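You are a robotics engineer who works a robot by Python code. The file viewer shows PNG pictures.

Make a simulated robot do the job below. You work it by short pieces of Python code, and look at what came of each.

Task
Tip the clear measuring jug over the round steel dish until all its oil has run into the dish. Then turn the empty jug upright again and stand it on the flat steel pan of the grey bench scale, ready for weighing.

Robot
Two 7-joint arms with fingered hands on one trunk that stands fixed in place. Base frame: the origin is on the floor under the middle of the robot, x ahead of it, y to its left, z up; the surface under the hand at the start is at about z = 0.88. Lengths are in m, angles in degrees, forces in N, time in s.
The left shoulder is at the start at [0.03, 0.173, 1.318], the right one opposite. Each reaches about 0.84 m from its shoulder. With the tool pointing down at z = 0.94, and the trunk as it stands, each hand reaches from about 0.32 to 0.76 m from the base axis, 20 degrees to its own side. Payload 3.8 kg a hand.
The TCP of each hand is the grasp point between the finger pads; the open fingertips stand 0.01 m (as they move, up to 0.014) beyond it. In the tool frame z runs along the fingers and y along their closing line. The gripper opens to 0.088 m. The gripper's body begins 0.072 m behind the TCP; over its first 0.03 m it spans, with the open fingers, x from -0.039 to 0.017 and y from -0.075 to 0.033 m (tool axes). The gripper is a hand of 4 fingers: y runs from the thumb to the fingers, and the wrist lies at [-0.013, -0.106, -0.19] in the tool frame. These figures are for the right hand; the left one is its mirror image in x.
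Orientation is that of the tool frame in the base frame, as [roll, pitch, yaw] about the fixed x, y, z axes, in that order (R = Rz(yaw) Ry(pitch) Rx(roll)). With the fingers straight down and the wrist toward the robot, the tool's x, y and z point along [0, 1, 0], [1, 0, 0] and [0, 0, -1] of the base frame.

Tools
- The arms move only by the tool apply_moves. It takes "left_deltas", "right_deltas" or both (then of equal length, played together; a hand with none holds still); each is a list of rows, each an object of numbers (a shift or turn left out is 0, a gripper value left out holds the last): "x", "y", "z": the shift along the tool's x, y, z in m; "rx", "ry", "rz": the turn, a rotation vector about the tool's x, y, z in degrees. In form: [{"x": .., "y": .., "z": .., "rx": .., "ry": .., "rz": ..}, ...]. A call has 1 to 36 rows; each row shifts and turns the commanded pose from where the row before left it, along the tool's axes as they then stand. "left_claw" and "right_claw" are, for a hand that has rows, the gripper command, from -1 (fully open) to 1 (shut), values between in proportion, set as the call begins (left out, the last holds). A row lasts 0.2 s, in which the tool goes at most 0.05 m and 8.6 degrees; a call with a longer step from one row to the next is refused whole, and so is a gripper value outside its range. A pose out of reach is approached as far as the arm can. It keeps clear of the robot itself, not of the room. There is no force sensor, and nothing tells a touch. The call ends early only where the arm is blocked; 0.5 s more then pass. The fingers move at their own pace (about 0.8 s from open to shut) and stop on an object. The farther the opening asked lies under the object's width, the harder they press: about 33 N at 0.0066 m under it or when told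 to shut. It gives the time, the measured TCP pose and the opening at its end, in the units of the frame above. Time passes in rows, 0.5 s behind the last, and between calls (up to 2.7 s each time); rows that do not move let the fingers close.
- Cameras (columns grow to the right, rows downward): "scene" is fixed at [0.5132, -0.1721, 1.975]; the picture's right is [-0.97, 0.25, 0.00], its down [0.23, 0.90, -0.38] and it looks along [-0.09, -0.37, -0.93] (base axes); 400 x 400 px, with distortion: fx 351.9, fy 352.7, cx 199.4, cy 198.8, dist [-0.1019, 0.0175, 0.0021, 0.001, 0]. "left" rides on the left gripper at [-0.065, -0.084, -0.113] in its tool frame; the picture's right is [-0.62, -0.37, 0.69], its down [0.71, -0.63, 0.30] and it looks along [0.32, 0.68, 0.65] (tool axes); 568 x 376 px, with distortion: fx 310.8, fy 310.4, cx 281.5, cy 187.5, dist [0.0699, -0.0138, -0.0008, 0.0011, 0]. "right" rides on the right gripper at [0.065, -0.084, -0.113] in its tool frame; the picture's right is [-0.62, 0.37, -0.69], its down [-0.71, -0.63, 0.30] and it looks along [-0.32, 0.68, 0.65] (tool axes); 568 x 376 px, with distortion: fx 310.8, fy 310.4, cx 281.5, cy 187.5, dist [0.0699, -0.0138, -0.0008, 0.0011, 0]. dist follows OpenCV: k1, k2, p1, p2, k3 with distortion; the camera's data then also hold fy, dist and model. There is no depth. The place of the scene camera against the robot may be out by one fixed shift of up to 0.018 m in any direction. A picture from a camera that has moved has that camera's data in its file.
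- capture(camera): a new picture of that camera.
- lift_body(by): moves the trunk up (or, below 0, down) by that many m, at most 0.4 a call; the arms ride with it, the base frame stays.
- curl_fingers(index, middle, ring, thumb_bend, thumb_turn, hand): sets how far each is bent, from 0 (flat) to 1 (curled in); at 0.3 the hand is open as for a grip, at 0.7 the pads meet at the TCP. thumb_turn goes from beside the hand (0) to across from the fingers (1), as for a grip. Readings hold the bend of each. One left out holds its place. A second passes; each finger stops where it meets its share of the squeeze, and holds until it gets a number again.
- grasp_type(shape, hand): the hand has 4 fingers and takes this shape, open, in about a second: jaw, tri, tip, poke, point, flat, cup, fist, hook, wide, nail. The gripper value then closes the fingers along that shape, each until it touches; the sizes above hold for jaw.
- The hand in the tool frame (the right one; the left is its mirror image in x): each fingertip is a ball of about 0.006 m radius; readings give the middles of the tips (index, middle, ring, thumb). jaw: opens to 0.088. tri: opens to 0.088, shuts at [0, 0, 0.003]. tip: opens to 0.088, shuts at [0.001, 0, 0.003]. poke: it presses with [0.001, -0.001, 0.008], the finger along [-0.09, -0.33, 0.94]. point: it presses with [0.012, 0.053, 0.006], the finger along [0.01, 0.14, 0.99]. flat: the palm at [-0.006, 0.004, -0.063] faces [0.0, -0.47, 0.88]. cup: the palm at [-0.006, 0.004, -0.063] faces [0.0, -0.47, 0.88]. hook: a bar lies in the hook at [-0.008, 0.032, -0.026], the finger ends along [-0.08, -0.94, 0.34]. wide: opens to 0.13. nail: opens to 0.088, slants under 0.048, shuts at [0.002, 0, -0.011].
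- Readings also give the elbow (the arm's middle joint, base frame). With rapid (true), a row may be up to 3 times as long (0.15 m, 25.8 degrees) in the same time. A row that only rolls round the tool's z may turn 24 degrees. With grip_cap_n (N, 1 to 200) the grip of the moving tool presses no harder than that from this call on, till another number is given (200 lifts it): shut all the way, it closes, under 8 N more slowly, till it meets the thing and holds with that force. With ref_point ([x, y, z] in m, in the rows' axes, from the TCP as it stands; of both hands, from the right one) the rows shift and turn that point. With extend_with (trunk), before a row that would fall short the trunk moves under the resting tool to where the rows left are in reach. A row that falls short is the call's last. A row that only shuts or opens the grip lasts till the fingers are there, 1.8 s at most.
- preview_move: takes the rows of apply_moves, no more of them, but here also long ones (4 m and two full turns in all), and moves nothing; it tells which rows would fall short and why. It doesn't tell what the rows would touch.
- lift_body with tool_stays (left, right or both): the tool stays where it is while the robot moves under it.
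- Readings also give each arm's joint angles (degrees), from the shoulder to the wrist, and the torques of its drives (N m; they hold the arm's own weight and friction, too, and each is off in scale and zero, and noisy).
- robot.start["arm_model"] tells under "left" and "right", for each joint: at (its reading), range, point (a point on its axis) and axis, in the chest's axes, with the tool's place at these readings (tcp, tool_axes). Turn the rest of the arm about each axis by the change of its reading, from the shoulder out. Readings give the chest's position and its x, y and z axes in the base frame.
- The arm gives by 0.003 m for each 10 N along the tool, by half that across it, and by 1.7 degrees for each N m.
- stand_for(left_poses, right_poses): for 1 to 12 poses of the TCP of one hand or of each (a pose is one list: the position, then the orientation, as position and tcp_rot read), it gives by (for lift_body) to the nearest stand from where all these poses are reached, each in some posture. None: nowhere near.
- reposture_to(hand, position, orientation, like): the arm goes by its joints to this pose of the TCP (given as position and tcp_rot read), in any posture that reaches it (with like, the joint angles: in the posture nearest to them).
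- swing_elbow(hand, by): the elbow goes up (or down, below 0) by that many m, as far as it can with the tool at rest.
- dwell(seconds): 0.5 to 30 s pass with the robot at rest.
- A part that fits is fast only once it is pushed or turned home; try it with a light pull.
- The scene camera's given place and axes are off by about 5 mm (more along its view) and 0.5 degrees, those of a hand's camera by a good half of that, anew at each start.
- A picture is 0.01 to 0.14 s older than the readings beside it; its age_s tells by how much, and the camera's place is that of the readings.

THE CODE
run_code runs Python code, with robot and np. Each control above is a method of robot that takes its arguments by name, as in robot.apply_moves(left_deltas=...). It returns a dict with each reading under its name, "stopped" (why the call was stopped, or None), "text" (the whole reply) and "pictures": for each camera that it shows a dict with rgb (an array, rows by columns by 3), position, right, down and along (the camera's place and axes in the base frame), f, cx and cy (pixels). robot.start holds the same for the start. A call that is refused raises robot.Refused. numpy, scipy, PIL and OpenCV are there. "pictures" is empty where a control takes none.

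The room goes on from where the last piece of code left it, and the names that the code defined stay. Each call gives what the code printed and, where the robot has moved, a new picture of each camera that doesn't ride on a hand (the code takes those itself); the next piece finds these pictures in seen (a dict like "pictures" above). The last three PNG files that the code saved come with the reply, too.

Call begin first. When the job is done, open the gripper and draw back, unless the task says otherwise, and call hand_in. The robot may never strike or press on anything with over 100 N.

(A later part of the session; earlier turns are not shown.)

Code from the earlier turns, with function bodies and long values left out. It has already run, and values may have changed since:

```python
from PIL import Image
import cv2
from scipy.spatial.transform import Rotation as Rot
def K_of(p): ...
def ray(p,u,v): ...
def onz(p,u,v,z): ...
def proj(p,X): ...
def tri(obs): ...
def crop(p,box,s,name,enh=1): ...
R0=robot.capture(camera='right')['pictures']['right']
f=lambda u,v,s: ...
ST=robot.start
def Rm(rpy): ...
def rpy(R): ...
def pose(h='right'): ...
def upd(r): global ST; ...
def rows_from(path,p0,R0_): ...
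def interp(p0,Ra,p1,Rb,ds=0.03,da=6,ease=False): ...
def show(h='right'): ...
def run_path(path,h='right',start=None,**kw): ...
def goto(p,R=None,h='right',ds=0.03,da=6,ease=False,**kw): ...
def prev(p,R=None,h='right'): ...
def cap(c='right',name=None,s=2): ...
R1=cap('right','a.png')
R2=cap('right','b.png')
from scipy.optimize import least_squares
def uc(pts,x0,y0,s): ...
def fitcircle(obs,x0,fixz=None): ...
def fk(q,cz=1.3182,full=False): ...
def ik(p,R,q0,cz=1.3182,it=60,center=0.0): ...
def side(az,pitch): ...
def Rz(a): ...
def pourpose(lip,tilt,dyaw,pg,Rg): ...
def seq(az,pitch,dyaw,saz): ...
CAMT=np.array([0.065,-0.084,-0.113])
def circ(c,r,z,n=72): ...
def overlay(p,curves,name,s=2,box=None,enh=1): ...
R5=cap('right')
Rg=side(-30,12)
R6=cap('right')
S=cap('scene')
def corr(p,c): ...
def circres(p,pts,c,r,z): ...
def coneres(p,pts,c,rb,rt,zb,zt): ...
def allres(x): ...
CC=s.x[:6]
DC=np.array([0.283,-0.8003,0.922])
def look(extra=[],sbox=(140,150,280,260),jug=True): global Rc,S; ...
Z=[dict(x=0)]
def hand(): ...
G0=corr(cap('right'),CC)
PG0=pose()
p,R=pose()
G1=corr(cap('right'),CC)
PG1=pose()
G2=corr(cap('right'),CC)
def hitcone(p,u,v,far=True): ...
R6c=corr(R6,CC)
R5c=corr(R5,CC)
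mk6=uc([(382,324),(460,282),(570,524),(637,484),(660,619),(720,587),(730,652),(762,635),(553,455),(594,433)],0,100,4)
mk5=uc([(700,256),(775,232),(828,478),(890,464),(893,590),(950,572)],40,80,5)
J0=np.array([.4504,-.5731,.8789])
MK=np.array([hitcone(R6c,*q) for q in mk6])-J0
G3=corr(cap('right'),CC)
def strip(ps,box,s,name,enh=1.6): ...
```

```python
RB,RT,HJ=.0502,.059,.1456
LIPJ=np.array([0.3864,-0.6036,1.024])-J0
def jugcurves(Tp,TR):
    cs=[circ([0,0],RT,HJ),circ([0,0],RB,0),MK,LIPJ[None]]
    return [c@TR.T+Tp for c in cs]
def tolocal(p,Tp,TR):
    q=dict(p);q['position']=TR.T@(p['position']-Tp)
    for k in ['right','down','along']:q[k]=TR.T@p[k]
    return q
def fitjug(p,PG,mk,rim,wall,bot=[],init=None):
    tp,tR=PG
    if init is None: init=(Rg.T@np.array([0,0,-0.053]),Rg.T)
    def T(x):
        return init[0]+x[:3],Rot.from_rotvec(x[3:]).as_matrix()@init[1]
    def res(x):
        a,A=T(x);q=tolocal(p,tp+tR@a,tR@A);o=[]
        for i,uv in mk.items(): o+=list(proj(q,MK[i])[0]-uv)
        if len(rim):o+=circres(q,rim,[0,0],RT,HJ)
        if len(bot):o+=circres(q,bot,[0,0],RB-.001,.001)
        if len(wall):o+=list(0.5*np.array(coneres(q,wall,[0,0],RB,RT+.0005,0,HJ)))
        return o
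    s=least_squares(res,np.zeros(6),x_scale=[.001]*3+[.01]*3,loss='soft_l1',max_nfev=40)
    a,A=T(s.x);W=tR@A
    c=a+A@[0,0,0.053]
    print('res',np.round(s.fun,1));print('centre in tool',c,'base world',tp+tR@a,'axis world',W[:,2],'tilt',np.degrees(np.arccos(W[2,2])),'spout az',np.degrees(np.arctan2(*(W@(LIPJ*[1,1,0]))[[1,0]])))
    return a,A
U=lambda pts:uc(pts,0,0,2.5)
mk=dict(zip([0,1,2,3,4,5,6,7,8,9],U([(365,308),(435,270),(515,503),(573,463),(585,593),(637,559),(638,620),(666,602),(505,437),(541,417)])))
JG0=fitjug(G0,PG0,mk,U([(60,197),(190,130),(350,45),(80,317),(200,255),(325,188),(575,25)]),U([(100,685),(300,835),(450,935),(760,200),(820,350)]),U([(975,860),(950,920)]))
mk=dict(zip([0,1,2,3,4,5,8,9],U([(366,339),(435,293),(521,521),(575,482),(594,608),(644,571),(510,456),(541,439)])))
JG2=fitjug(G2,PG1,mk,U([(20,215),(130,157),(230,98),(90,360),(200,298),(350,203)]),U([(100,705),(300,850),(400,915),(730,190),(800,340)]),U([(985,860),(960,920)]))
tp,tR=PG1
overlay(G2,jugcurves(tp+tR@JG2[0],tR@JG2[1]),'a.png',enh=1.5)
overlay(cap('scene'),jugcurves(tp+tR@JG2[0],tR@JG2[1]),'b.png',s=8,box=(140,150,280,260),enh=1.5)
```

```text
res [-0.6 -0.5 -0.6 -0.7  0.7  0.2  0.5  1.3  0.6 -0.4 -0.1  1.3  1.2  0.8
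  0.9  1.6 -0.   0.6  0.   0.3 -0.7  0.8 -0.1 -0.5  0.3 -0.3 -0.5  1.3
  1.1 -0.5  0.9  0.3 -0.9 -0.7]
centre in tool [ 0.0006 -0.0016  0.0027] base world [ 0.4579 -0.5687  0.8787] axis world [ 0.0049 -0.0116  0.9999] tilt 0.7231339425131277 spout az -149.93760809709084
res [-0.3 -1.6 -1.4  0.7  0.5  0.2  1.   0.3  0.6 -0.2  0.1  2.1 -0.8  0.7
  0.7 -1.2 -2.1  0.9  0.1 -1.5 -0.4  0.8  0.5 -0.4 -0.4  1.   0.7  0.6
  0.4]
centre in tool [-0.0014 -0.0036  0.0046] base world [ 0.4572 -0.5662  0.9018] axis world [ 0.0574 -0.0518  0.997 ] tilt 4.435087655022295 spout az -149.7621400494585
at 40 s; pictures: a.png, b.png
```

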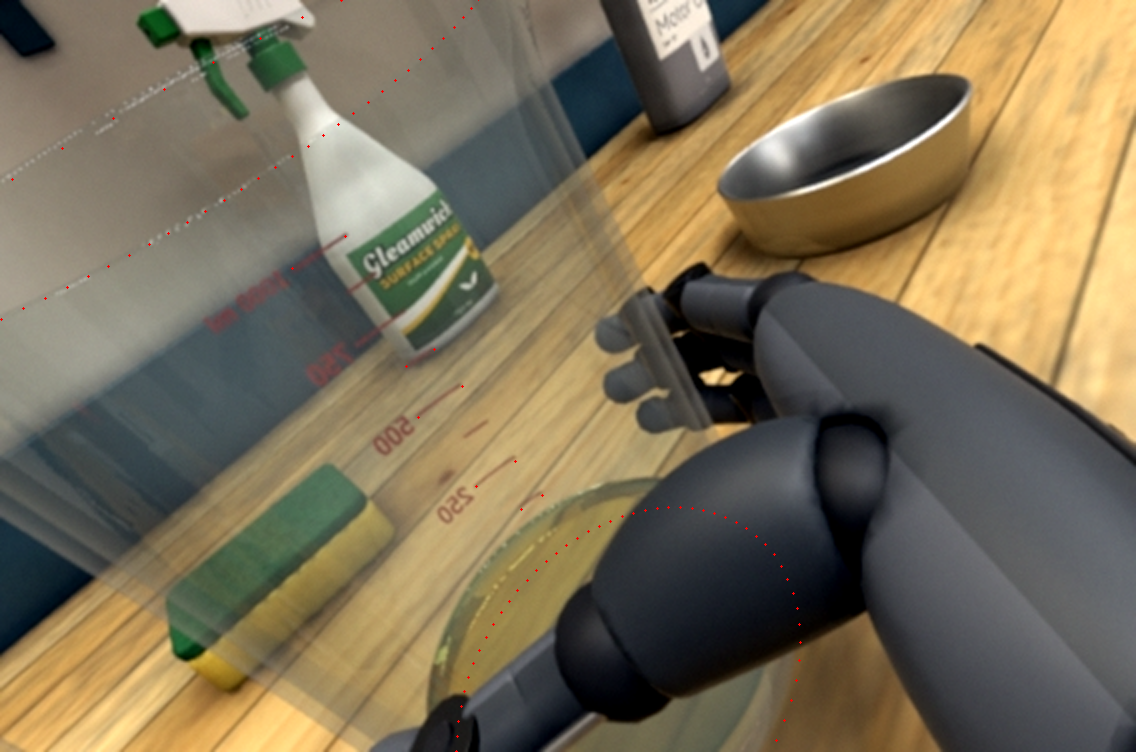

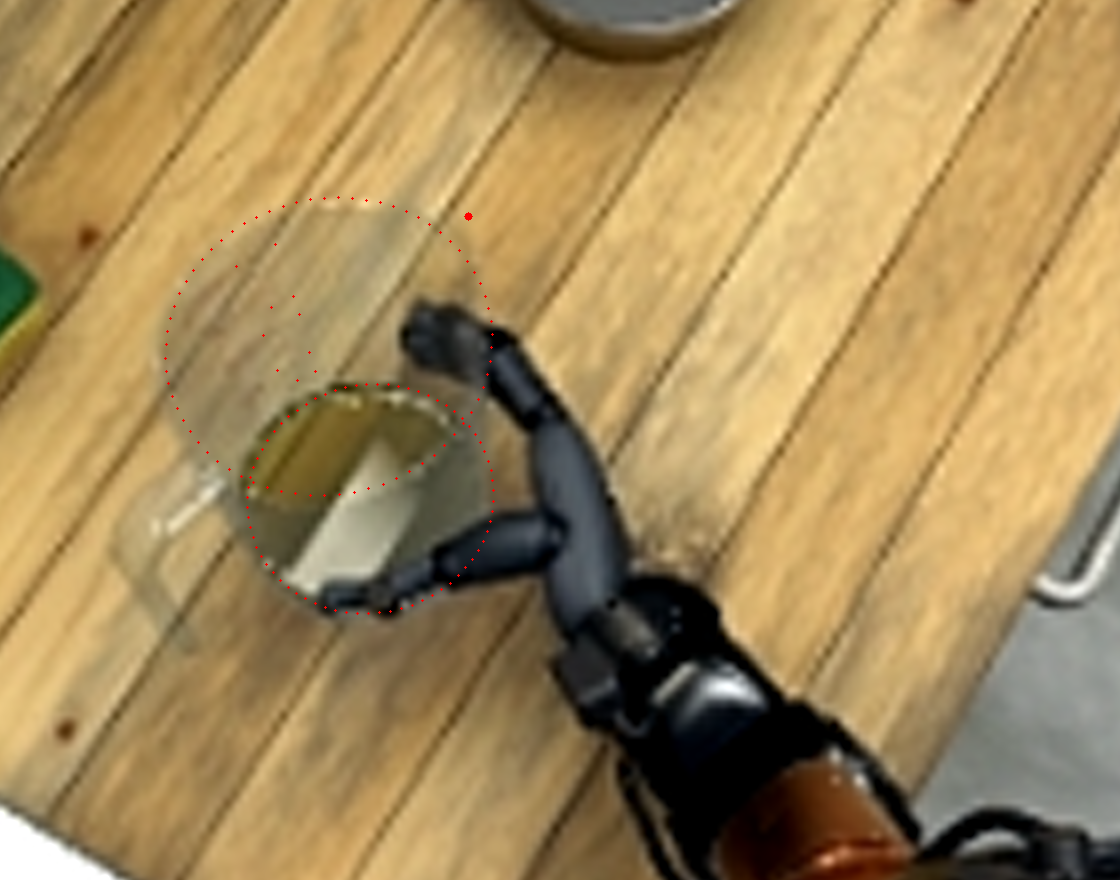

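```python
JG=JG2
sdir=LIPJ*[1,1,0];sdir/=np.linalg.norm(sdir)
def tool_for(lip,tilt,az,JG):
    a0=np.degrees(np.arctan2(sdir[1],sdir[0]));a=np.radians(az)
    s=np.array([np.cos(a),np.sin(a),0]);W=Rot.from_rotvec(np.cross([0,0,1],s)*np.radians(tilt)).as_matrix()@Rz(az-a0)
    Tp=np.array(lip)-W@LIPJ
    tR=W@JG[1].T;return Tp-tR@JG[0],tR
jugpts=np.vstack([circ([0,0],RB+(RT-RB)*h/HJ+.001,h,36) for h in np.linspace(0,HJ,15)]+[LIPJ[None]]+[(sdir*(0.058+0.013*t)+[0,0,HJ-0.03*(1-t)])[None] for t in np.linspace(0,1,5)])
handpts=np.array([[x,y,z] for x in (-0.039,-0.01,0.02) for y,z in [(0.066,0.006),(0.072,-0.015),(0.068,-0.035),(0.055,-0.06),(0.035,-0.085),(0.015,-0.11),(-0.068,0),(-0.06,-0.04),(-0.075,-0.1)]]+[list(CAMT+[0.03,0,0]),list(CAMT+[0,-0.03,0]),list(CAMT+[0,0.02,-0.02])])
def clear(p,R,JG):
    out=[]
    for P in [(jugpts@JG[1].T+JG[0])@R.T+p,handpts@R.T+p]:
        r=np.hypot(P[:,0]-DC[0],P[:,1]-DC[1])
        out+=[(P[:,2]-.879).min(),np.hypot(r-.061,np.maximum(P[:,2]-.922,0)).min()]
    return np.round(out,3)
AZ=-160
TT=[0,20,40,55,65,75,85,100,130]
BACK=[0.06,0.04,0.025,0.016,0.012,0.010,0.008,0.004,0.0]
ZZ=[1.075,1.055,1.015,0.982,0.963,0.951,0.946,0.945,0.945]
def lip_at(t):
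    a=np.radians(AZ);b=np.interp(t,TT,BACK)
    return np.array([DC[0]-b*np.cos(a),DC[1]-b*np.sin(a),np.interp(t,TT,ZZ)])
def pourT(t): return tool_for(lip_at(t),t,AZ,JG)
q=ST['right_joint angles']
for t in [0,10,20,30,40,55,65,75,85,100,115,130]:
    p,R=pourT(t);q,e=ik(p,R,q,1.3158,center=0.2);pts=fk(q,1.3158,True)[2]
    print(t,p,clear(p,R,JG),np.round(q),round(e,4),pts[5].round(3))
p0,Ra=pose()
path=[(p0+[0,0,0.03],Ra),pourT(0)]+[pourT(t) for t in range(5,131,5)]
print(robot.preview_move(right_deltas=rows_from(path,p0,Ra))['text'])
```

```text
0 [ 0.4004 -0.7554  0.985 ] [0.051 0.02  0.066 0.028] [  33.   94.  -59.   58. -120.   43.  -85.] 0.0 [ 0.324 -0.552  0.996]
10 [ 0.4048 -0.7538  0.9877] [0.047 0.034 0.061 0.019] [  32.   94.  -61.   58. -121.   42.  -74.] 0.0 [ 0.327 -0.551  0.998]
20 [ 0.4068 -0.7531  0.9928] [0.046 0.045 0.056 0.015] [  31.   94.  -62.   59. -123.   40.  -61.] 0.0 [ 0.327 -0.551  1.002]
30 [ 0.4086 -0.7524  0.9899] [0.04  0.05  0.043 0.021] [  32.   95.  -62.   58. -125.   40.  -50.] 0.0 [ 0.327 -0.551  0.998]
40 [ 0.4075 -0.7529  0.9882] [0.038 0.049 0.033 0.021] [  32.   95.  -63.   58. -127.   40.  -38.] 0.0 [ 0.325 -0.551  0.995]
55 [ 0.4021 -0.7548  0.9842] [0.036 0.039 0.021 0.016] [  33.   97.  -64.   57. -130.   40.  -19.] 0.0001 [ 0.318 -0.554  0.989]
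65 [ 0.3964 -0.7569  0.9845] [0.041 0.031 0.02  0.008] [  33.   98.  -65.   57. -132.   41.   -5.] 0.0001 [ 0.312 -0.556  0.987]
75 [ 0.3894 -0.7594  0.9911] [0.053 0.029 0.027 0.01 ] [  32.   98.  -67.   59. -135.   42.    9.] 0.0001 [ 0.305 -0.559  0.992]
85 [ 0.3795 -0.763   1.0036] [0.067 0.034 0.042 0.014] [  31.   97.  -69.   63. -139.   44.   25.] 0.0001 [ 0.295 -0.562  1.002]
100 [ 0.3587 -0.7706  1.0253] [0.066 0.047 0.067 0.026] [  30.   96.  -72.   69. -144.   48.   47.] 0.0001 [ 0.274 -0.57   1.021]
115 [ 0.3348 -0.7793  1.0426] [0.066 0.05  0.083 0.04 ] [  30.   96.  -76.   73. -147.   52.   68.] 0.0001 [ 0.252 -0.578  1.036]
130 [ 0.3075 -0.7893  1.0532] [0.066 0.046 0.098 0.055] [  31.   97.  -78.   76. -147.   56.   87.] 0.0001 [ 0.226 -0.587  1.044]
every row is in reach
right fingertips at the last pose, as now bent (base frame): [[0.344, -0.803, 1.009], [0.352, -0.801, 1.023], [0.361, -0.795, 1.03], [0.267, -0.77, 1.092]]
at 40 s; pictures: scene
```

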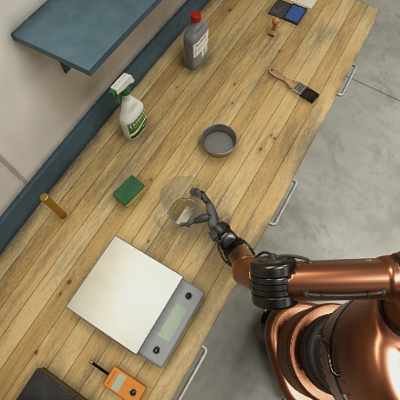

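```python
ZZ=[1.088,1.067,1.027,0.994,0.975,0.961,0.951,0.946,0.945]; BACK=[0.068,0.05,0.034,0.024,0.018,0.014,0.010,0.004,0]
for t in [0,10,20,30,40,55,65,70,75,80,85,100,115,130]:
    p,R=pourT(t);print(t,p,clear(p,R,JG))
p0,Ra=pose()
goto(p0+[0,0,0.04],Ra,ds=0.01,ease=True)
goto(*pourT(0),ds=0.02,da=3,ease=True);hand()
run_path([pourT(t) for t in [1,3,6,9,12,15,18,21,24,27,30,33,36,38,39.5,40]]);show();hand()
def look2(sbox=(170,105,290,235),enh=1.5):
    global S,Rc,PG
    Rc=corr(cap('right'),CC);S=cap('scene');PG=pose();tp,tR=PG
    m=jugcurves(tp+tR@JG[0],tR@JG[1])+[circ(DC,.0606,.922)]
    overlay(S,m,'a.png',s=8,box=sbox,enh=1.2)
    overlay(Rc,m,'b.png',enh=enh)
look2()
```

```text
0 [ 0.4079 -0.7527  0.998 ] [0.064 0.034 0.079 0.041]
10 [ 0.4132 -0.7508  1.0002] [0.059 0.046 0.073 0.033]
20 [ 0.4162 -0.7497  1.0048] [0.058 0.059 0.068 0.031]
30 [ 0.4175 -0.7492  1.0019] [0.052 0.064 0.055 0.033]
40 [ 0.4159 -0.7498  1.0002] [0.05  0.064 0.045 0.036]
55 [ 0.4096 -0.7521  0.9962] [0.048 0.053 0.033 0.03 ]
65 [ 0.402  -0.7548  0.9965] [0.053 0.045 0.032 0.021]
70 [ 0.398  -0.7563  0.9989] [0.058 0.042 0.034 0.02 ]
75 [ 0.3932 -0.7581  1.0011] [0.063 0.04  0.037 0.019]
80 [ 0.3876 -0.7601  1.005 ] [0.071 0.039 0.042 0.019]
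85 [ 0.3814 -0.7623  1.0086] [0.072 0.039 0.047 0.019]
100 [ 0.3587 -0.7706  1.0263] [0.067 0.048 0.068 0.027]
115 [ 0.3348 -0.7793  1.0431] [0.066 0.05  0.083 0.041]
130 [ 0.3075 -0.7893  1.0532] [0.066 0.046 0.098 0.055]
t 41.8 stop None pos [0.4543, -0.569, 0.9961] rot [179.3, -78.1, -29.2] w 0.1045 
 q [9.4, 85.5, -46.4, 93.2, -130.2, 60.4, -78.7] tq [-5.33, -14.72, -4.56, -0.97, 0.28, 1.13, 0.18] elbow [0.3443, -0.2473, 1.2914] chest [0.0007, 0.0, 1.3158]
t 45.3 stop None pos [0.4089, -0.7542, 0.9987] rot [172.8, -82.1, -32.7] w 0.1045 
 q [34.0, 88.6, -51.1, 59.7, -126.1, 46.7, -89.1] tq [-5.08, -16.13, -4.21, -2.41, 0.04, 1.37, 0.22] elbow [0.2827, -0.3603, 1.238] chest [0.0003, -0.0005, 1.3193]
w 0.1045 [[0.0036, 0.0592, -0.0052], [-0.0095, 0.0544, 0.0006], [-0.0234, 0.0542, -0.0009], [0.0003, -0.0587, -0.0031]] [0.25, 0.27, 0.27, 0.0, 0.99]
t 48.7 stop None pos [0.4159, -0.7479, 1.0001] rot [-68.9, -54.1, -149.6] w 0.1046 
 q [36.6, 85.5, -42.1, 59.9, -137.4, 47.8, -49.8] tq [-4.05, -16.96, -3.26, -3.36, 0.02, 1.19, 0.16] elbow [0.2751, -0.3726, 1.2433] chest [0.0003, -0.0003, 1.3193]
w 0.1046 [[0.0036, 0.0592, -0.0052], [-0.0095, 0.0544, 0.0006], [-0.0234, 0.0542, -0.0009], [0.0003, -0.0587, -0.0031]] [0.25, 0.27, 0.27, 0.0, 0.99]
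at 49 s; pictures: scene, a.png, b.png
```

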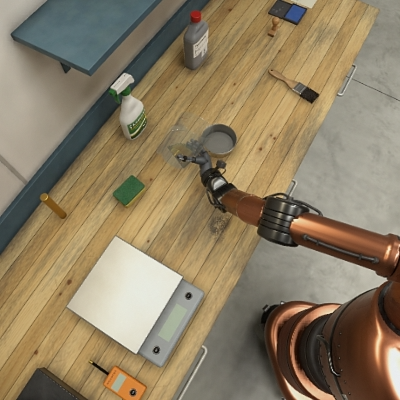

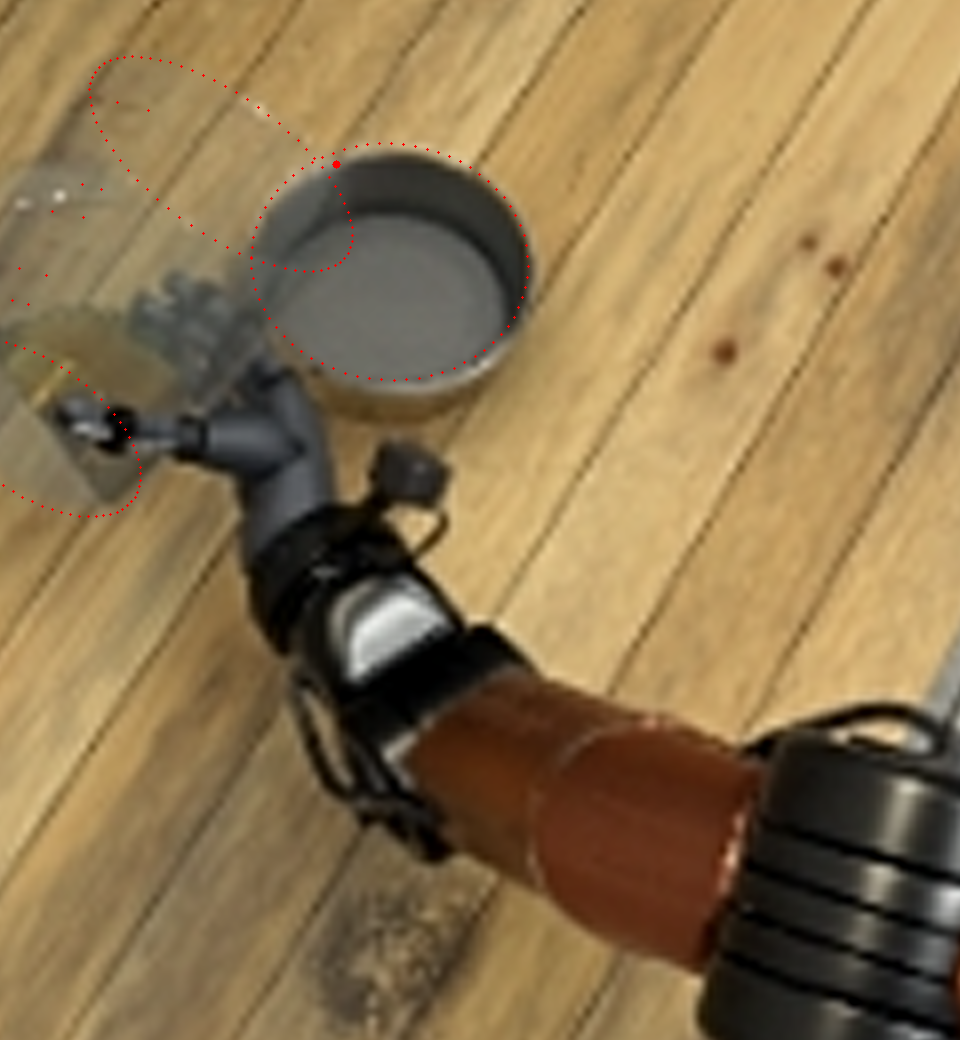

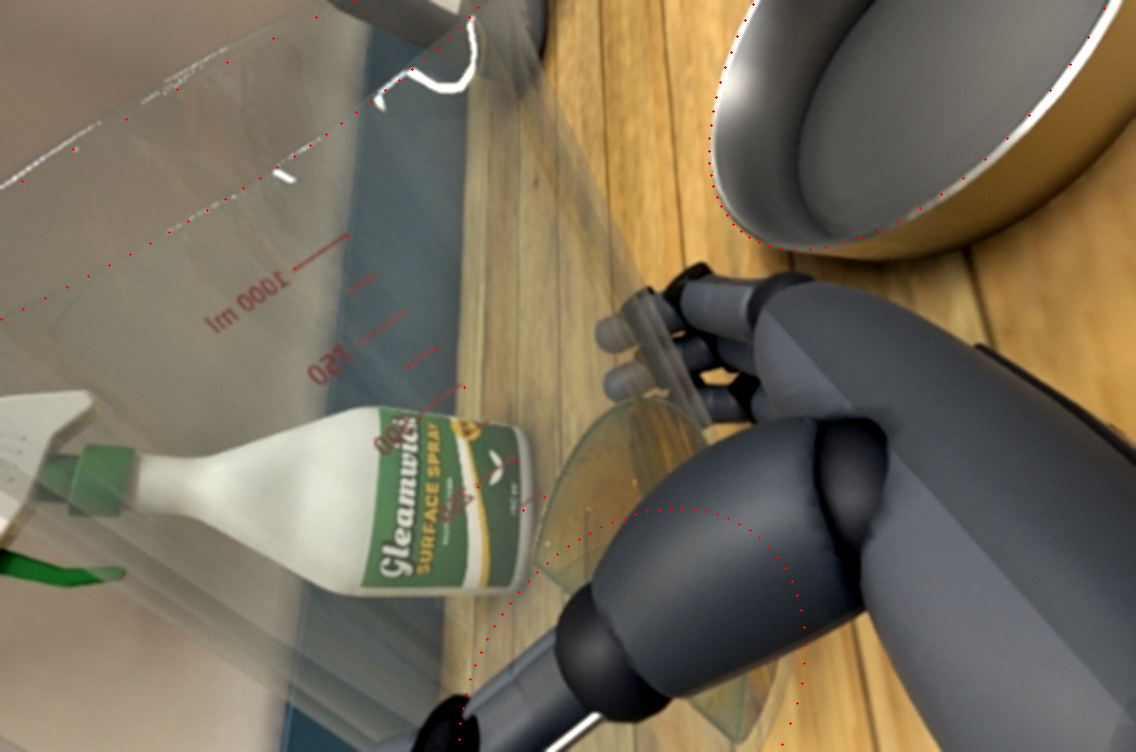

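```python
def tilt(t0,t1,step):
    n=int(np.ceil(abs(t1-t0)/step));ts=np.linspace(t0,t1,n+1)[1:]
    run_path([pourT(t) for t in ts]);show();hand()
    tp,tR=pose();W=tR@JG[1]
    print('lip',tp+tR@(JG[0]+JG[1]@LIPJ),'tilt',np.degrees(np.arccos(W[2,2])))
tilt(40,65,2)
look2(sbox=(150,95,270,215))
```

```text
t 51.6 stop None pos [0.402, -0.7552, 0.9957] rot [-63.4, -29.5, -152.8] w 0.1009 
 q [41.8, 83.5, -35.1, 60.1, -150.1, 51.8, -23.0] tq [-4.2, -17.09, -2.76, -3.29, -0.01, 1.38, 0.08] elbow [0.2585, -0.3913, 1.244] chest [0.0012, -0.0006, 1.3165]
w 0.1009 [[0.0032, 0.0586, -0.0047], [-0.0096, 0.0529, 0.0026], [-0.0225, 0.0524, -0.0009], [0.0003, -0.0587, -0.0031]] [0.26, 0.28, 0.29, 0.0, 0.97]
lip [ 0.3001 -0.7949  0.9743] tilt 64.98637274615623
at 52 s; pictures: scene, a.png, b.png
```

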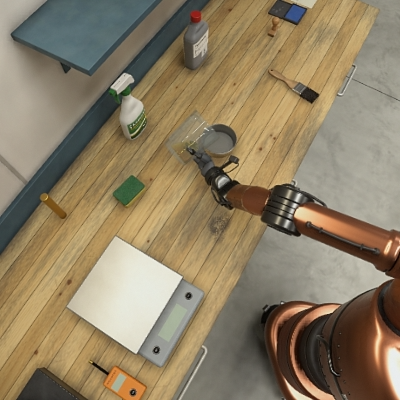

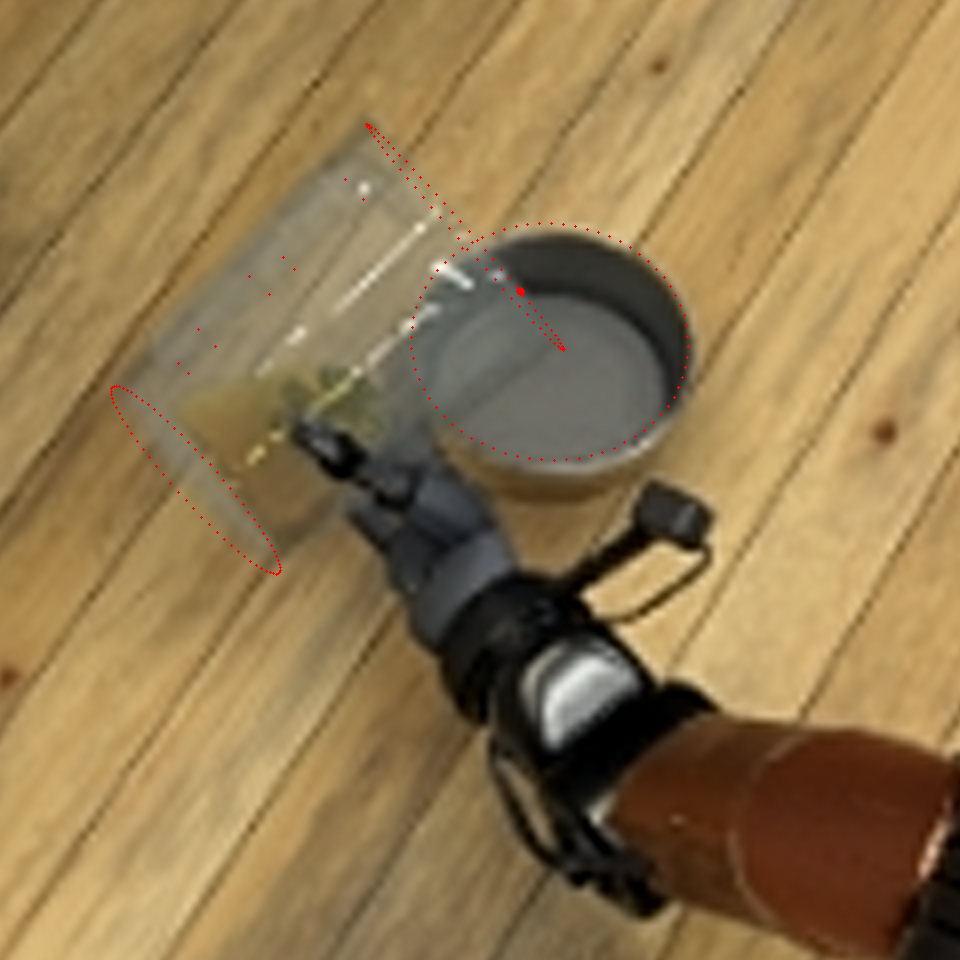

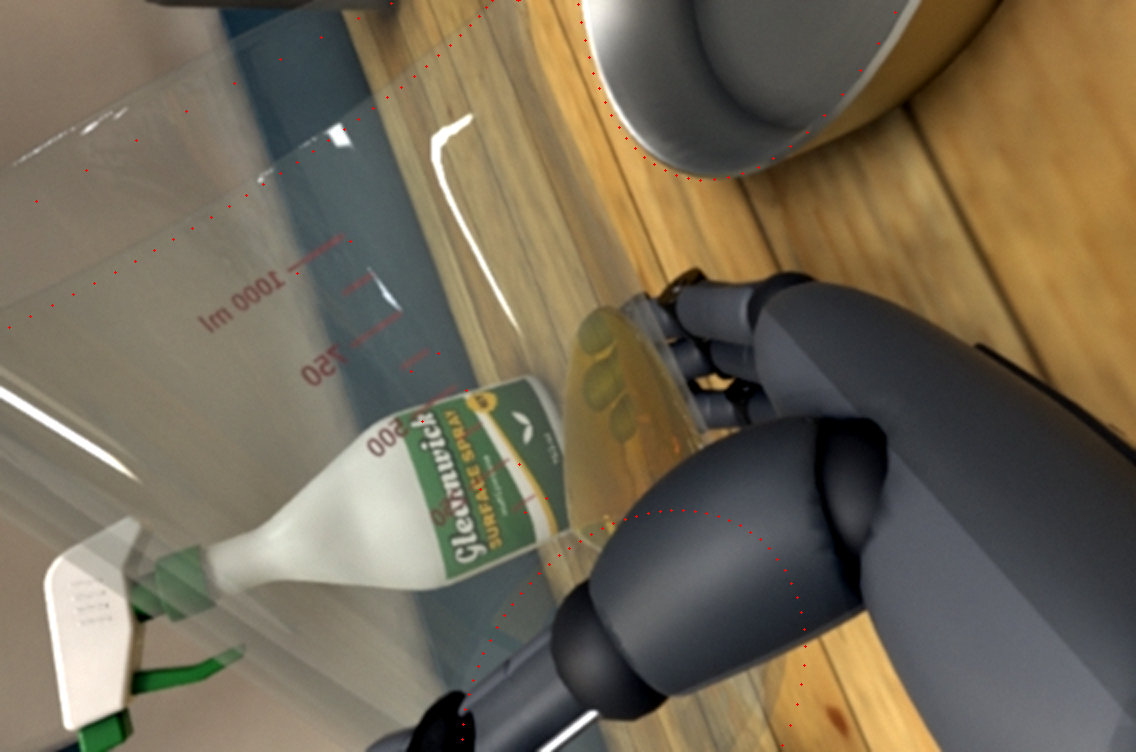

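```python
Ga=Rc
upd(robot.dwell(seconds=2));hand()
Gb=corr(cap('right'),CC);PGb=pose()
crop(Gb,(0,0,420,376),2.5,'a.png',2.0)
strip([Ga,Gb],(130,100,370,270),3,'b.png')
p0,Ra=pose()
print(robot.preview_move(right_deltas=rows_from([pourT(t) for t in range(67,131,2)],p0,Ra))['text'])
```

```text
w 0.101 [[0.0044, 0.0579, -0.003], [-0.0094, 0.0536, 0.0031], [-0.0225, 0.0524, -0.0009], [-0.0014, -0.0588, -0.0031]] [0.26, 0.28, 0.28, 0.0, 0.98]
every row is in reach
right fingertips at the last pose, as now bent (base frame): [[0.344, -0.804, 1.01], [0.352, -0.803, 1.024], [0.361, -0.794, 1.031], [0.27, -0.769, 1.094]]
at 54 s; pictures: scene, a.png, b.png
```

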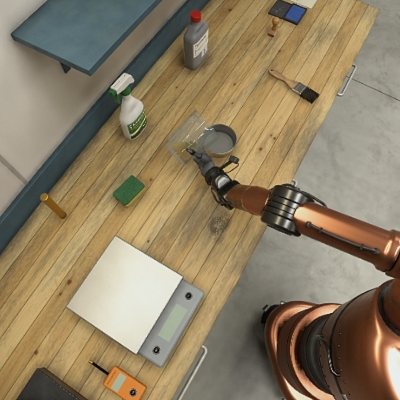

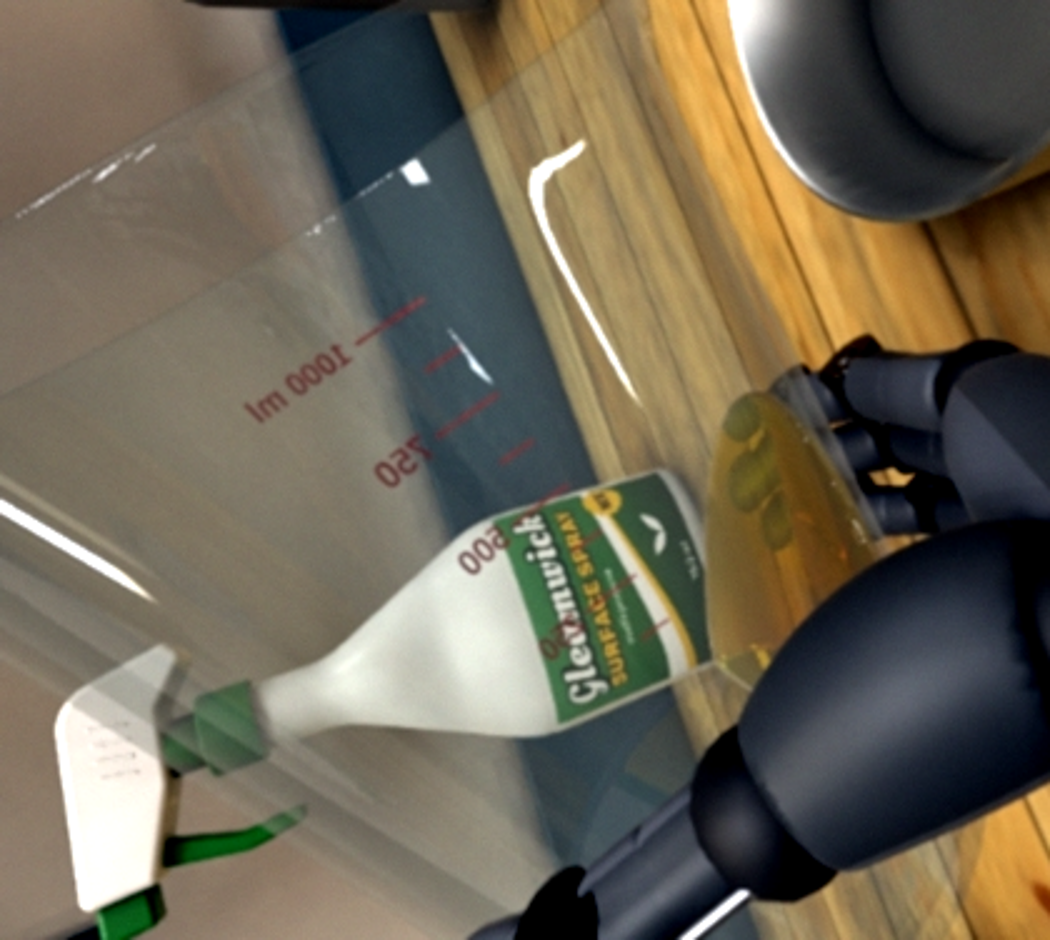

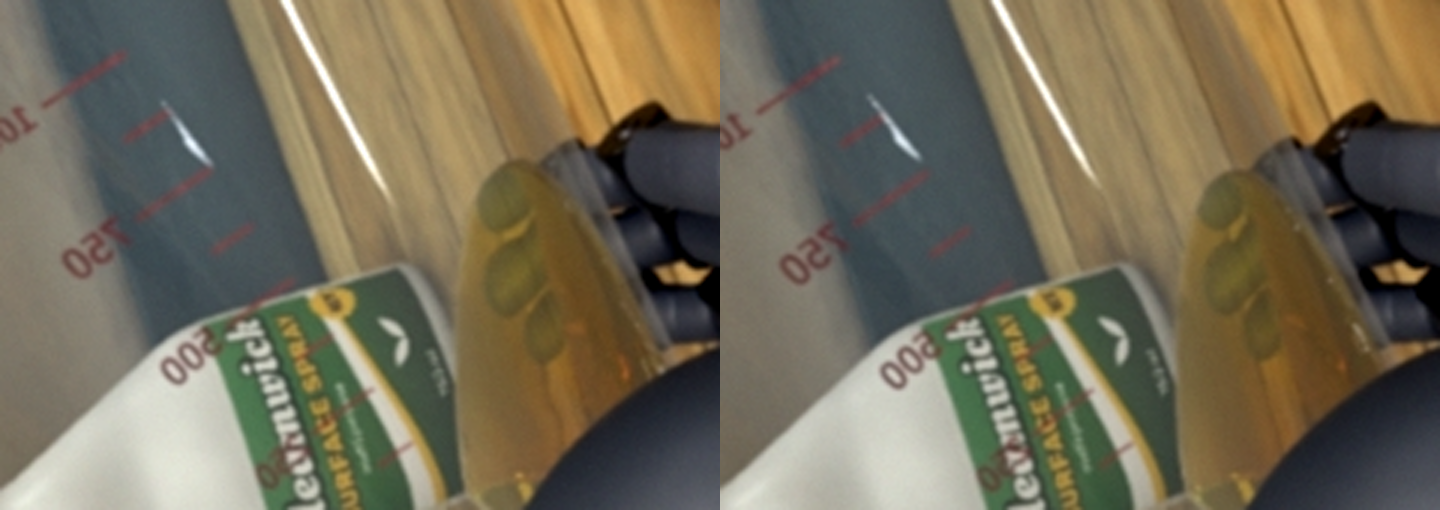

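```python
mk=dict(zip([0,1,3,5,7,8,9],U([(356,343),(425,298),(571,486),(637,575),(667,620),(499,464),(536,441)])))
JGb=fitjug(Gb,PGb,mk,U([(30,208),(130,148),(290,58),(150,318),(320,228),(390,177),(560,55)]),U([(100,690),(300,830),(400,900),(700,210),(775,350)]),[],init=JG)
for n,J in [('G0',JG0),('G2',JG2),('Gb',JGb)]:
    print(n,'axis in tool',J[1][:,2],'centre',J[0]+J[1]@[0,0,.053],'lip',J[0]+J[1]@LIPJ,'sdir',J[1]@sdir)
tp,tR=PGb
overlay(Gb,jugcurves(tp+tR@JGb[0],tR@JGb[1]),'a.png',enh=1.8)
print(tp+tR@(JGb[0]+JGb[1]@LIPJ))
```

```text
res [ 1.2 -1.6 -0.2  0.7 -1.2 -0.5 -1.1  1.   0.3  0.2  0.1 -1.6 -1.  -1.
  0.4  0.2 -1.3  2.8  0.1  1.7 -3.7 -0.5 -0.2 -0.3 -2.7 -1.6]
centre in tool [ 0.0018 -0.0027  0.008 ] base world [ 0.4511 -0.7424  0.9799] axis world [-0.8477 -0.33    0.4154] tilt 65.45631780185299 spout az -157.69979238056627
G0 axis in tool [ 0.9811  0.015  -0.1928] centre [ 0.0006 -0.0016  0.0027] lip [ 0.0832  0.0612 -0.0497] sdir [-0.1094  0.8653 -0.4892]
G2 axis in tool [ 0.9909  0.0169 -0.1333] centre [-0.0014 -0.0036  0.0046] lip [ 0.0841  0.0595 -0.0425] sdir [-0.0808  0.8678 -0.4902]
Gb axis in tool [ 0.992   0.033  -0.1216] centre [ 0.0018 -0.0027  0.008 ] lip [ 0.0869  0.0623 -0.037 ] sdir [-0.0877  0.8743 -0.4775]
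[ 0.3009 -0.8014  0.9757]
at 54 s; pictures: a.png
```

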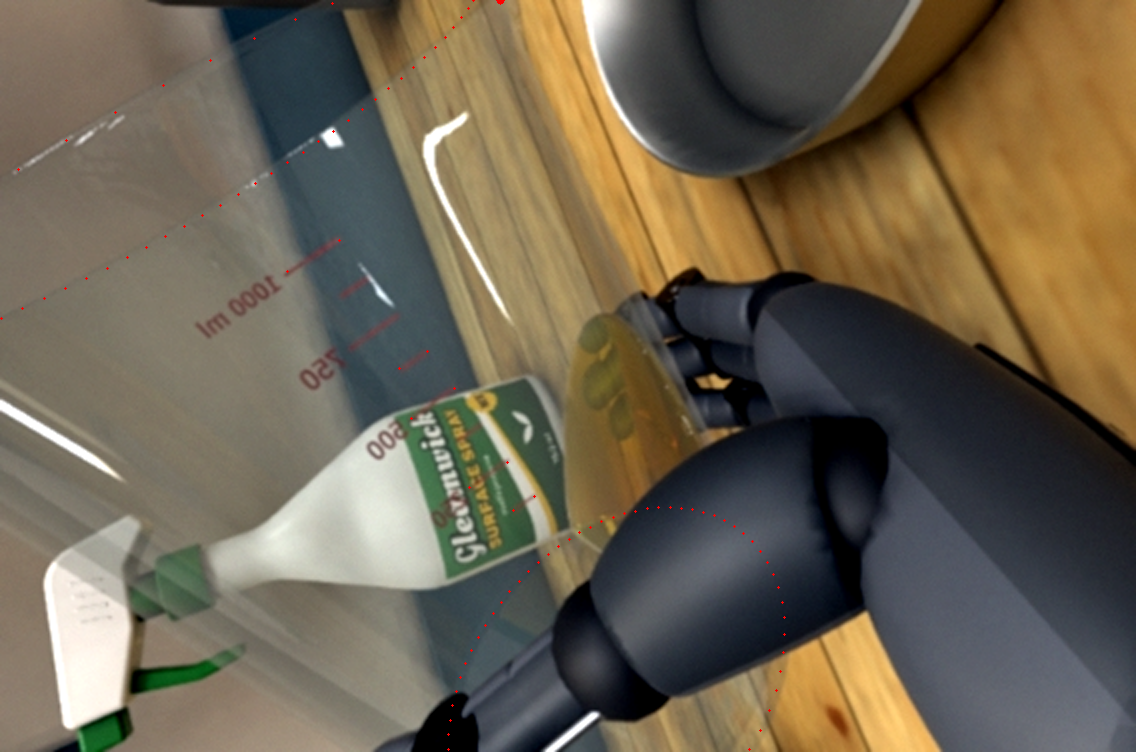

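```python
def redness(p):
    a=p['rgb'].astype(np.float32);r=a[...,0]-a[...,1]
    return cv2.GaussianBlur(r,(0,0),0.8)-cv2.medianBlur(np.clip(r+100,0,255).astype(np.uint8),15).astype(np.float32)+100
def shift(pa,pb,box,m=14):
    A=redness(pa);B=redness(pb);x0,y0,x1,y1=box
    c=cv2.matchTemplate(B[y0-m:y1+m,x0-m:x1+m],A[y0:y1,x0:x1],cv2.TM_CCOEFF_NORMED)
    j,i=np.unravel_index(c.argmax(),c.shape)
    if 0<i<2*m and 0<j<2*m:
        dx=(c[j,i-1]-c[j,i+1])/(2*(c[j,i-1]-2*c[j,i]+c[j,i+1]));dy=(c[j-1,i]-c[j+1,i])/(2*(c[j-1,i]-2*c[j,i]+c[j+1,i]))
    else: dx=dy=0
    return np.round([i-m+dx,j-m+dy,c.max()],2)
BOXES=[(96,134,144,172),(148,170,176,198),(182,206,208,233)]
def track(p): print('shift',[shift(Gb,p,b) for b in BOXES])
for g in [G0,G1,G2,G3,Ga,Gb]: track(g)
for k in range(3):
    upd(robot.dwell(seconds=1));g=cap('right');print(ST['t']);hand();track(g)
```

```text
shift [array([  3.  , -14.  ,   0.85]), array([  2.11, -12.32,   0.76]), array([  1.37, -10.74,   0.68])]
shift [array([ 3.83, -4.44,  0.89]), array([ 3.27, -4.34,  0.86]), array([ 3.13, -3.88,  0.65])]
shift [array([ 4.19, -2.36,  0.89]), array([ 3.62, -2.53,  0.84]), array([ 3.8 , -2.4 ,  0.66])]
shift [array([ 4.13, -1.93,  0.91]), array([ 3.75, -2.32,  0.84]), array([ 3.78, -2.34,  0.66])]
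shift [array([ 1.61, -2.27,  0.89]), array([ 0.99, -1.76,  0.94]), array([ 0.19, -1.09,  0.92])]
shift [array([0.01, 0.  , 1.  ]), array([ 0.02, -0.  ,  1.  ]), array([0.02, 0.01, 1.  ])]
55.4
w 0.101 [[0.0044, 0.0579, -0.003], [-0.0094, 0.0536, 0.0031], [-0.0225, 0.0524, -0.0009], [-0.0014, -0.0588, -0.0031]] [0.26, 0.28, 0.28, 0.0, 0.98]
shift [array([ 0.06, -0.22,  0.94]), array([-0.03, -0.18,  0.97]), array([ 0.07, -0.11,  0.98])]
56.5
w 0.101 [[0.0047, 0.0588, -0.0041], [-0.0094, 0.0536, 0.0031], [-0.0225, 0.0524, -0.0009], [0.0007, -0.0585, -0.0036]] [0.26, 0.28, 0.28, 0.01, 0.97]
shift [array([ 1.04, -3.41,  0.92]), array([ 0.21, -2.73,  0.93]), array([-0.34, -1.69,  0.88])]
57.5
w 0.101 [[0.0047, 0.0588, -0.0041], [-0.0094, 0.0536, 0.0031], [-0.0225, 0.0524, -0.0009], [0.0007, -0.0585, -0.0036]] [0.26, 0.28, 0.28, 0.01, 0.97]
shift [array([ 1.04, -3.46,  0.91]), array([ 0.22, -2.72,  0.93]), array([-0.39, -1.75,  0.87])]
at 58 s; pictures: scene
```

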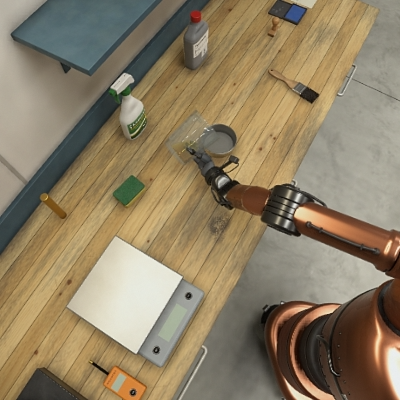

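```python
tilt(65,75,1.5)
track(cap('right'))
tilt(75,82,0.7)
look2(sbox=(165,100,255,190));track(Rc)
crop(S,(165,100,255,190),10,'a.png',1.3)
```

```text
t 59.2 stop None pos [0.393, -0.7583, 1.0027] rot [-62.3, -19.7, -153.6] w 0.101 
 q [43.0, 81.7, -32.8, 61.7, -153.9, 53.3, -12.9] tq [-4.27, -16.75, -2.19, -3.43, 0.04, 1.21, 0.09] elbow [0.2523, -0.4007, 1.2507] chest [0.001, -0.0007, 1.3165]
w 0.101 [[0.0047, 0.0588, -0.0041], [-0.0094, 0.0536, 0.0031], [-0.0225, 0.0524, -0.0009], [0.0007, -0.059, -0.0028]] [0.26, 0.27, 0.28, 0.01, 0.97]
lip [ 0.2958 -0.7955  0.9629] tilt 74.83563962073106
shift [array([ 0.75, -4.78,  0.92]), array([ 0.05, -3.54,  0.94]), array([ 0.  , -3.37,  0.58])]
t 61.9 stop None pos [0.3867, -0.7605, 1.0063] rot [-61.2, -12.5, -153.9] w 0.101 
 q [41.7, 83.0, -37.3, 62.3, -153.6, 53.9, -1.3] tq [-4.02, -17.05, -2.76, -3.12, 0.09, 1.26, 0.04] elbow [0.2562, -0.3948, 1.2523] chest [0.0015, -0.0014, 1.3196]
w 0.101 [[0.0047, 0.0588, -0.0041], [-0.0094, 0.0536, 0.0031], [-0.0225, 0.0524, -0.0009], [0.0006, -0.0586, -0.0023]] [0.26, 0.28, 0.28, 0.01, 0.97]
lip [ 0.2951 -0.7959  0.9536] tilt 82.10855255382538
shift [array([ 0.56, -4.77,  0.91]), array([ 0.05, -3.69,  0.91]), array([-0.6 , -3.45,  0.68])]
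at 62 s; pictures: scene, b.png, a.png
```

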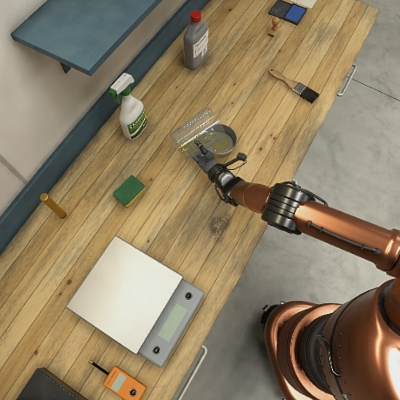

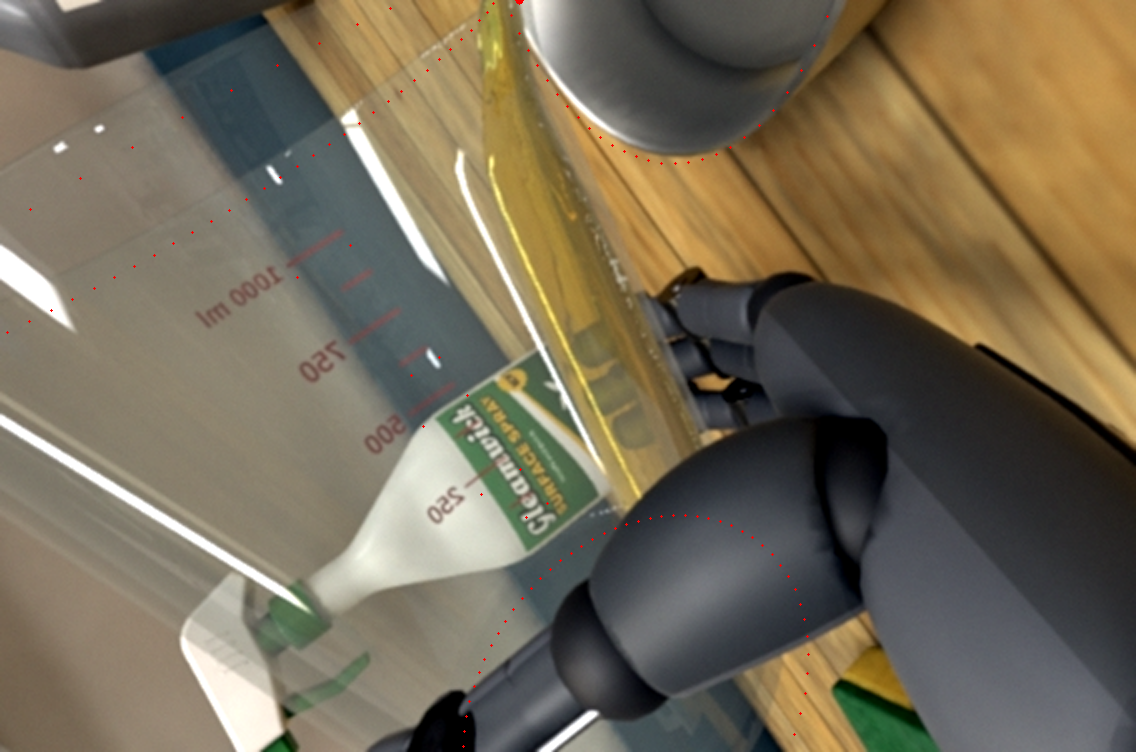

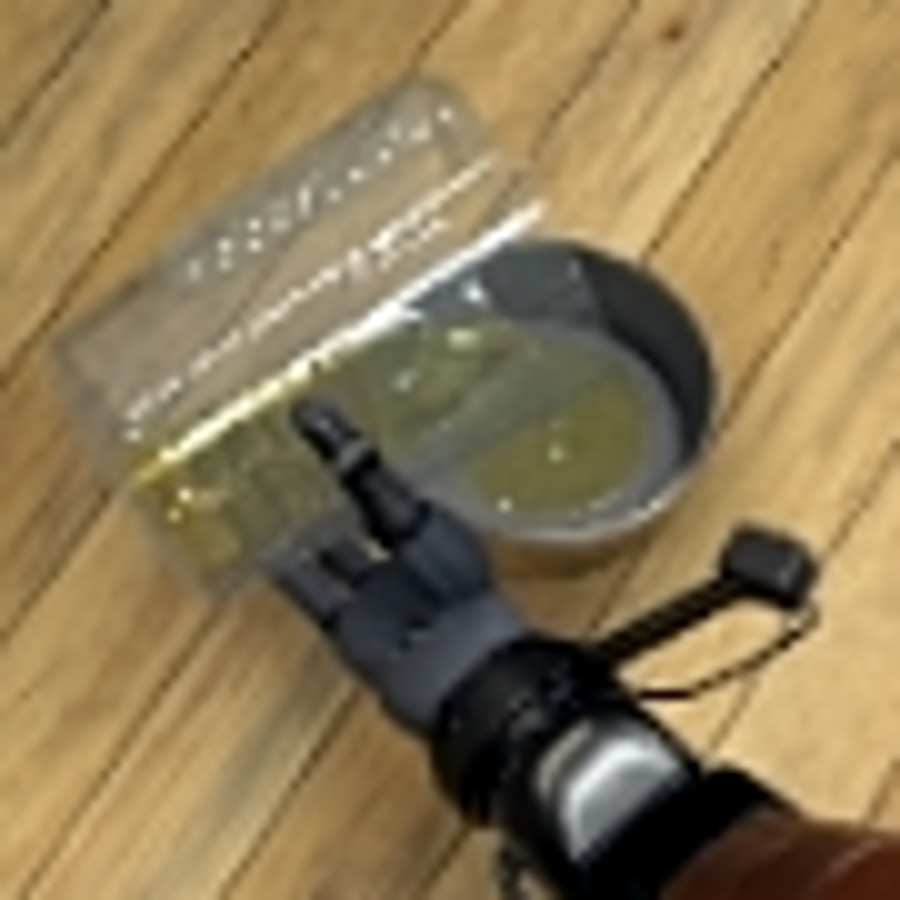

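```python
tilt(82,96,0.8)
g1=cap('right');track(g1);s1=cap('scene')
tilt(96,120,1.5)
g2=cap('right');track(g2);s2=cap('scene')
upd(robot.dwell(seconds=4));hand()
look2(sbox=(165,100,255,190));track(Rc)
strip([s1,s2,S],(175,100,255,180),6,'a.png',1.3)
strip([g1,g2],(0,0,450,376),1.6,'c.png',1.5)
```

```text
t 68.8 stop None pos [0.3641, -0.7678, 1.0219] rot [-60.2, 1.4, -153.4] w 0.101 
 q [40.2, 81.3, -42.6, 68.1, -157.9, 56.6, 20.6] tq [-3.31, -15.75, -3.2, -2.99, 0.2, 1.02, 0.06] elbow [0.2583, -0.3921, 1.2651] chest [0.0014, -0.0015, 1.3191]
w 0.101 [[0.0047, 0.0588, -0.0041], [-0.0094, 0.0536, 0.0031], [-0.0225, 0.0524, -0.0009], [0.0006, -0.0586, -0.0023]] [0.26, 0.28, 0.28, 0.01, 0.97]
lip [ 0.2872 -0.7982  0.9471] tilt 96.03433473903593
shift [array([ 0.64, -5.28,  0.88]), array([-0.15, -4.31,  0.92]), array([-0.52, -3.7 ,  0.64])]
t 72.9 stop None pos [0.3264, -0.7825, 1.0465] rot [-56.7, 25.1, -153.2] w 0.101 
 q [37.1, 82.6, -54.3, 73.8, -157.7, 61.0, 56.5] tq [-3.92, -16.22, -4.44, -1.74, 0.37, 1.11, 0.04] elbow [0.2712, -0.3845, 1.2618] chest [0.0004, -0.0014, 1.3171]
w 0.101 [[0.0047, 0.0588, -0.0041], [-0.0094, 0.0536, 0.0031], [-0.0225, 0.0524, -0.0009], [0.0006, -0.0586, -0.0023]] [0.26, 0.28, 0.29, 0.01, 0.97]
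lip [ 0.2848 -0.8004  0.9446] tilt 119.96299677551919
shift [array([-0.14, -6.58,  0.88]), array([-0.48, -5.1 ,  0.9 ]), array([-1.06, -4.23,  0.65])]
w 0.1007 [[0.0046, 0.0573, -0.0038], [-0.0094, 0.0536, 0.0031], [-0.0225, 0.0524, -0.0009], [0.0006, -0.0586, -0.0023]] [0.26, 0.28, 0.29, 0.01, 0.97]
shift [array([-0.46, -5.82,  0.88]), array([-0.81, -4.49,  0.9 ]), array([-1.47, -3.86,  0.6 ])]
at 77 s; pictures: scene, b.png, a.png, c.png
```

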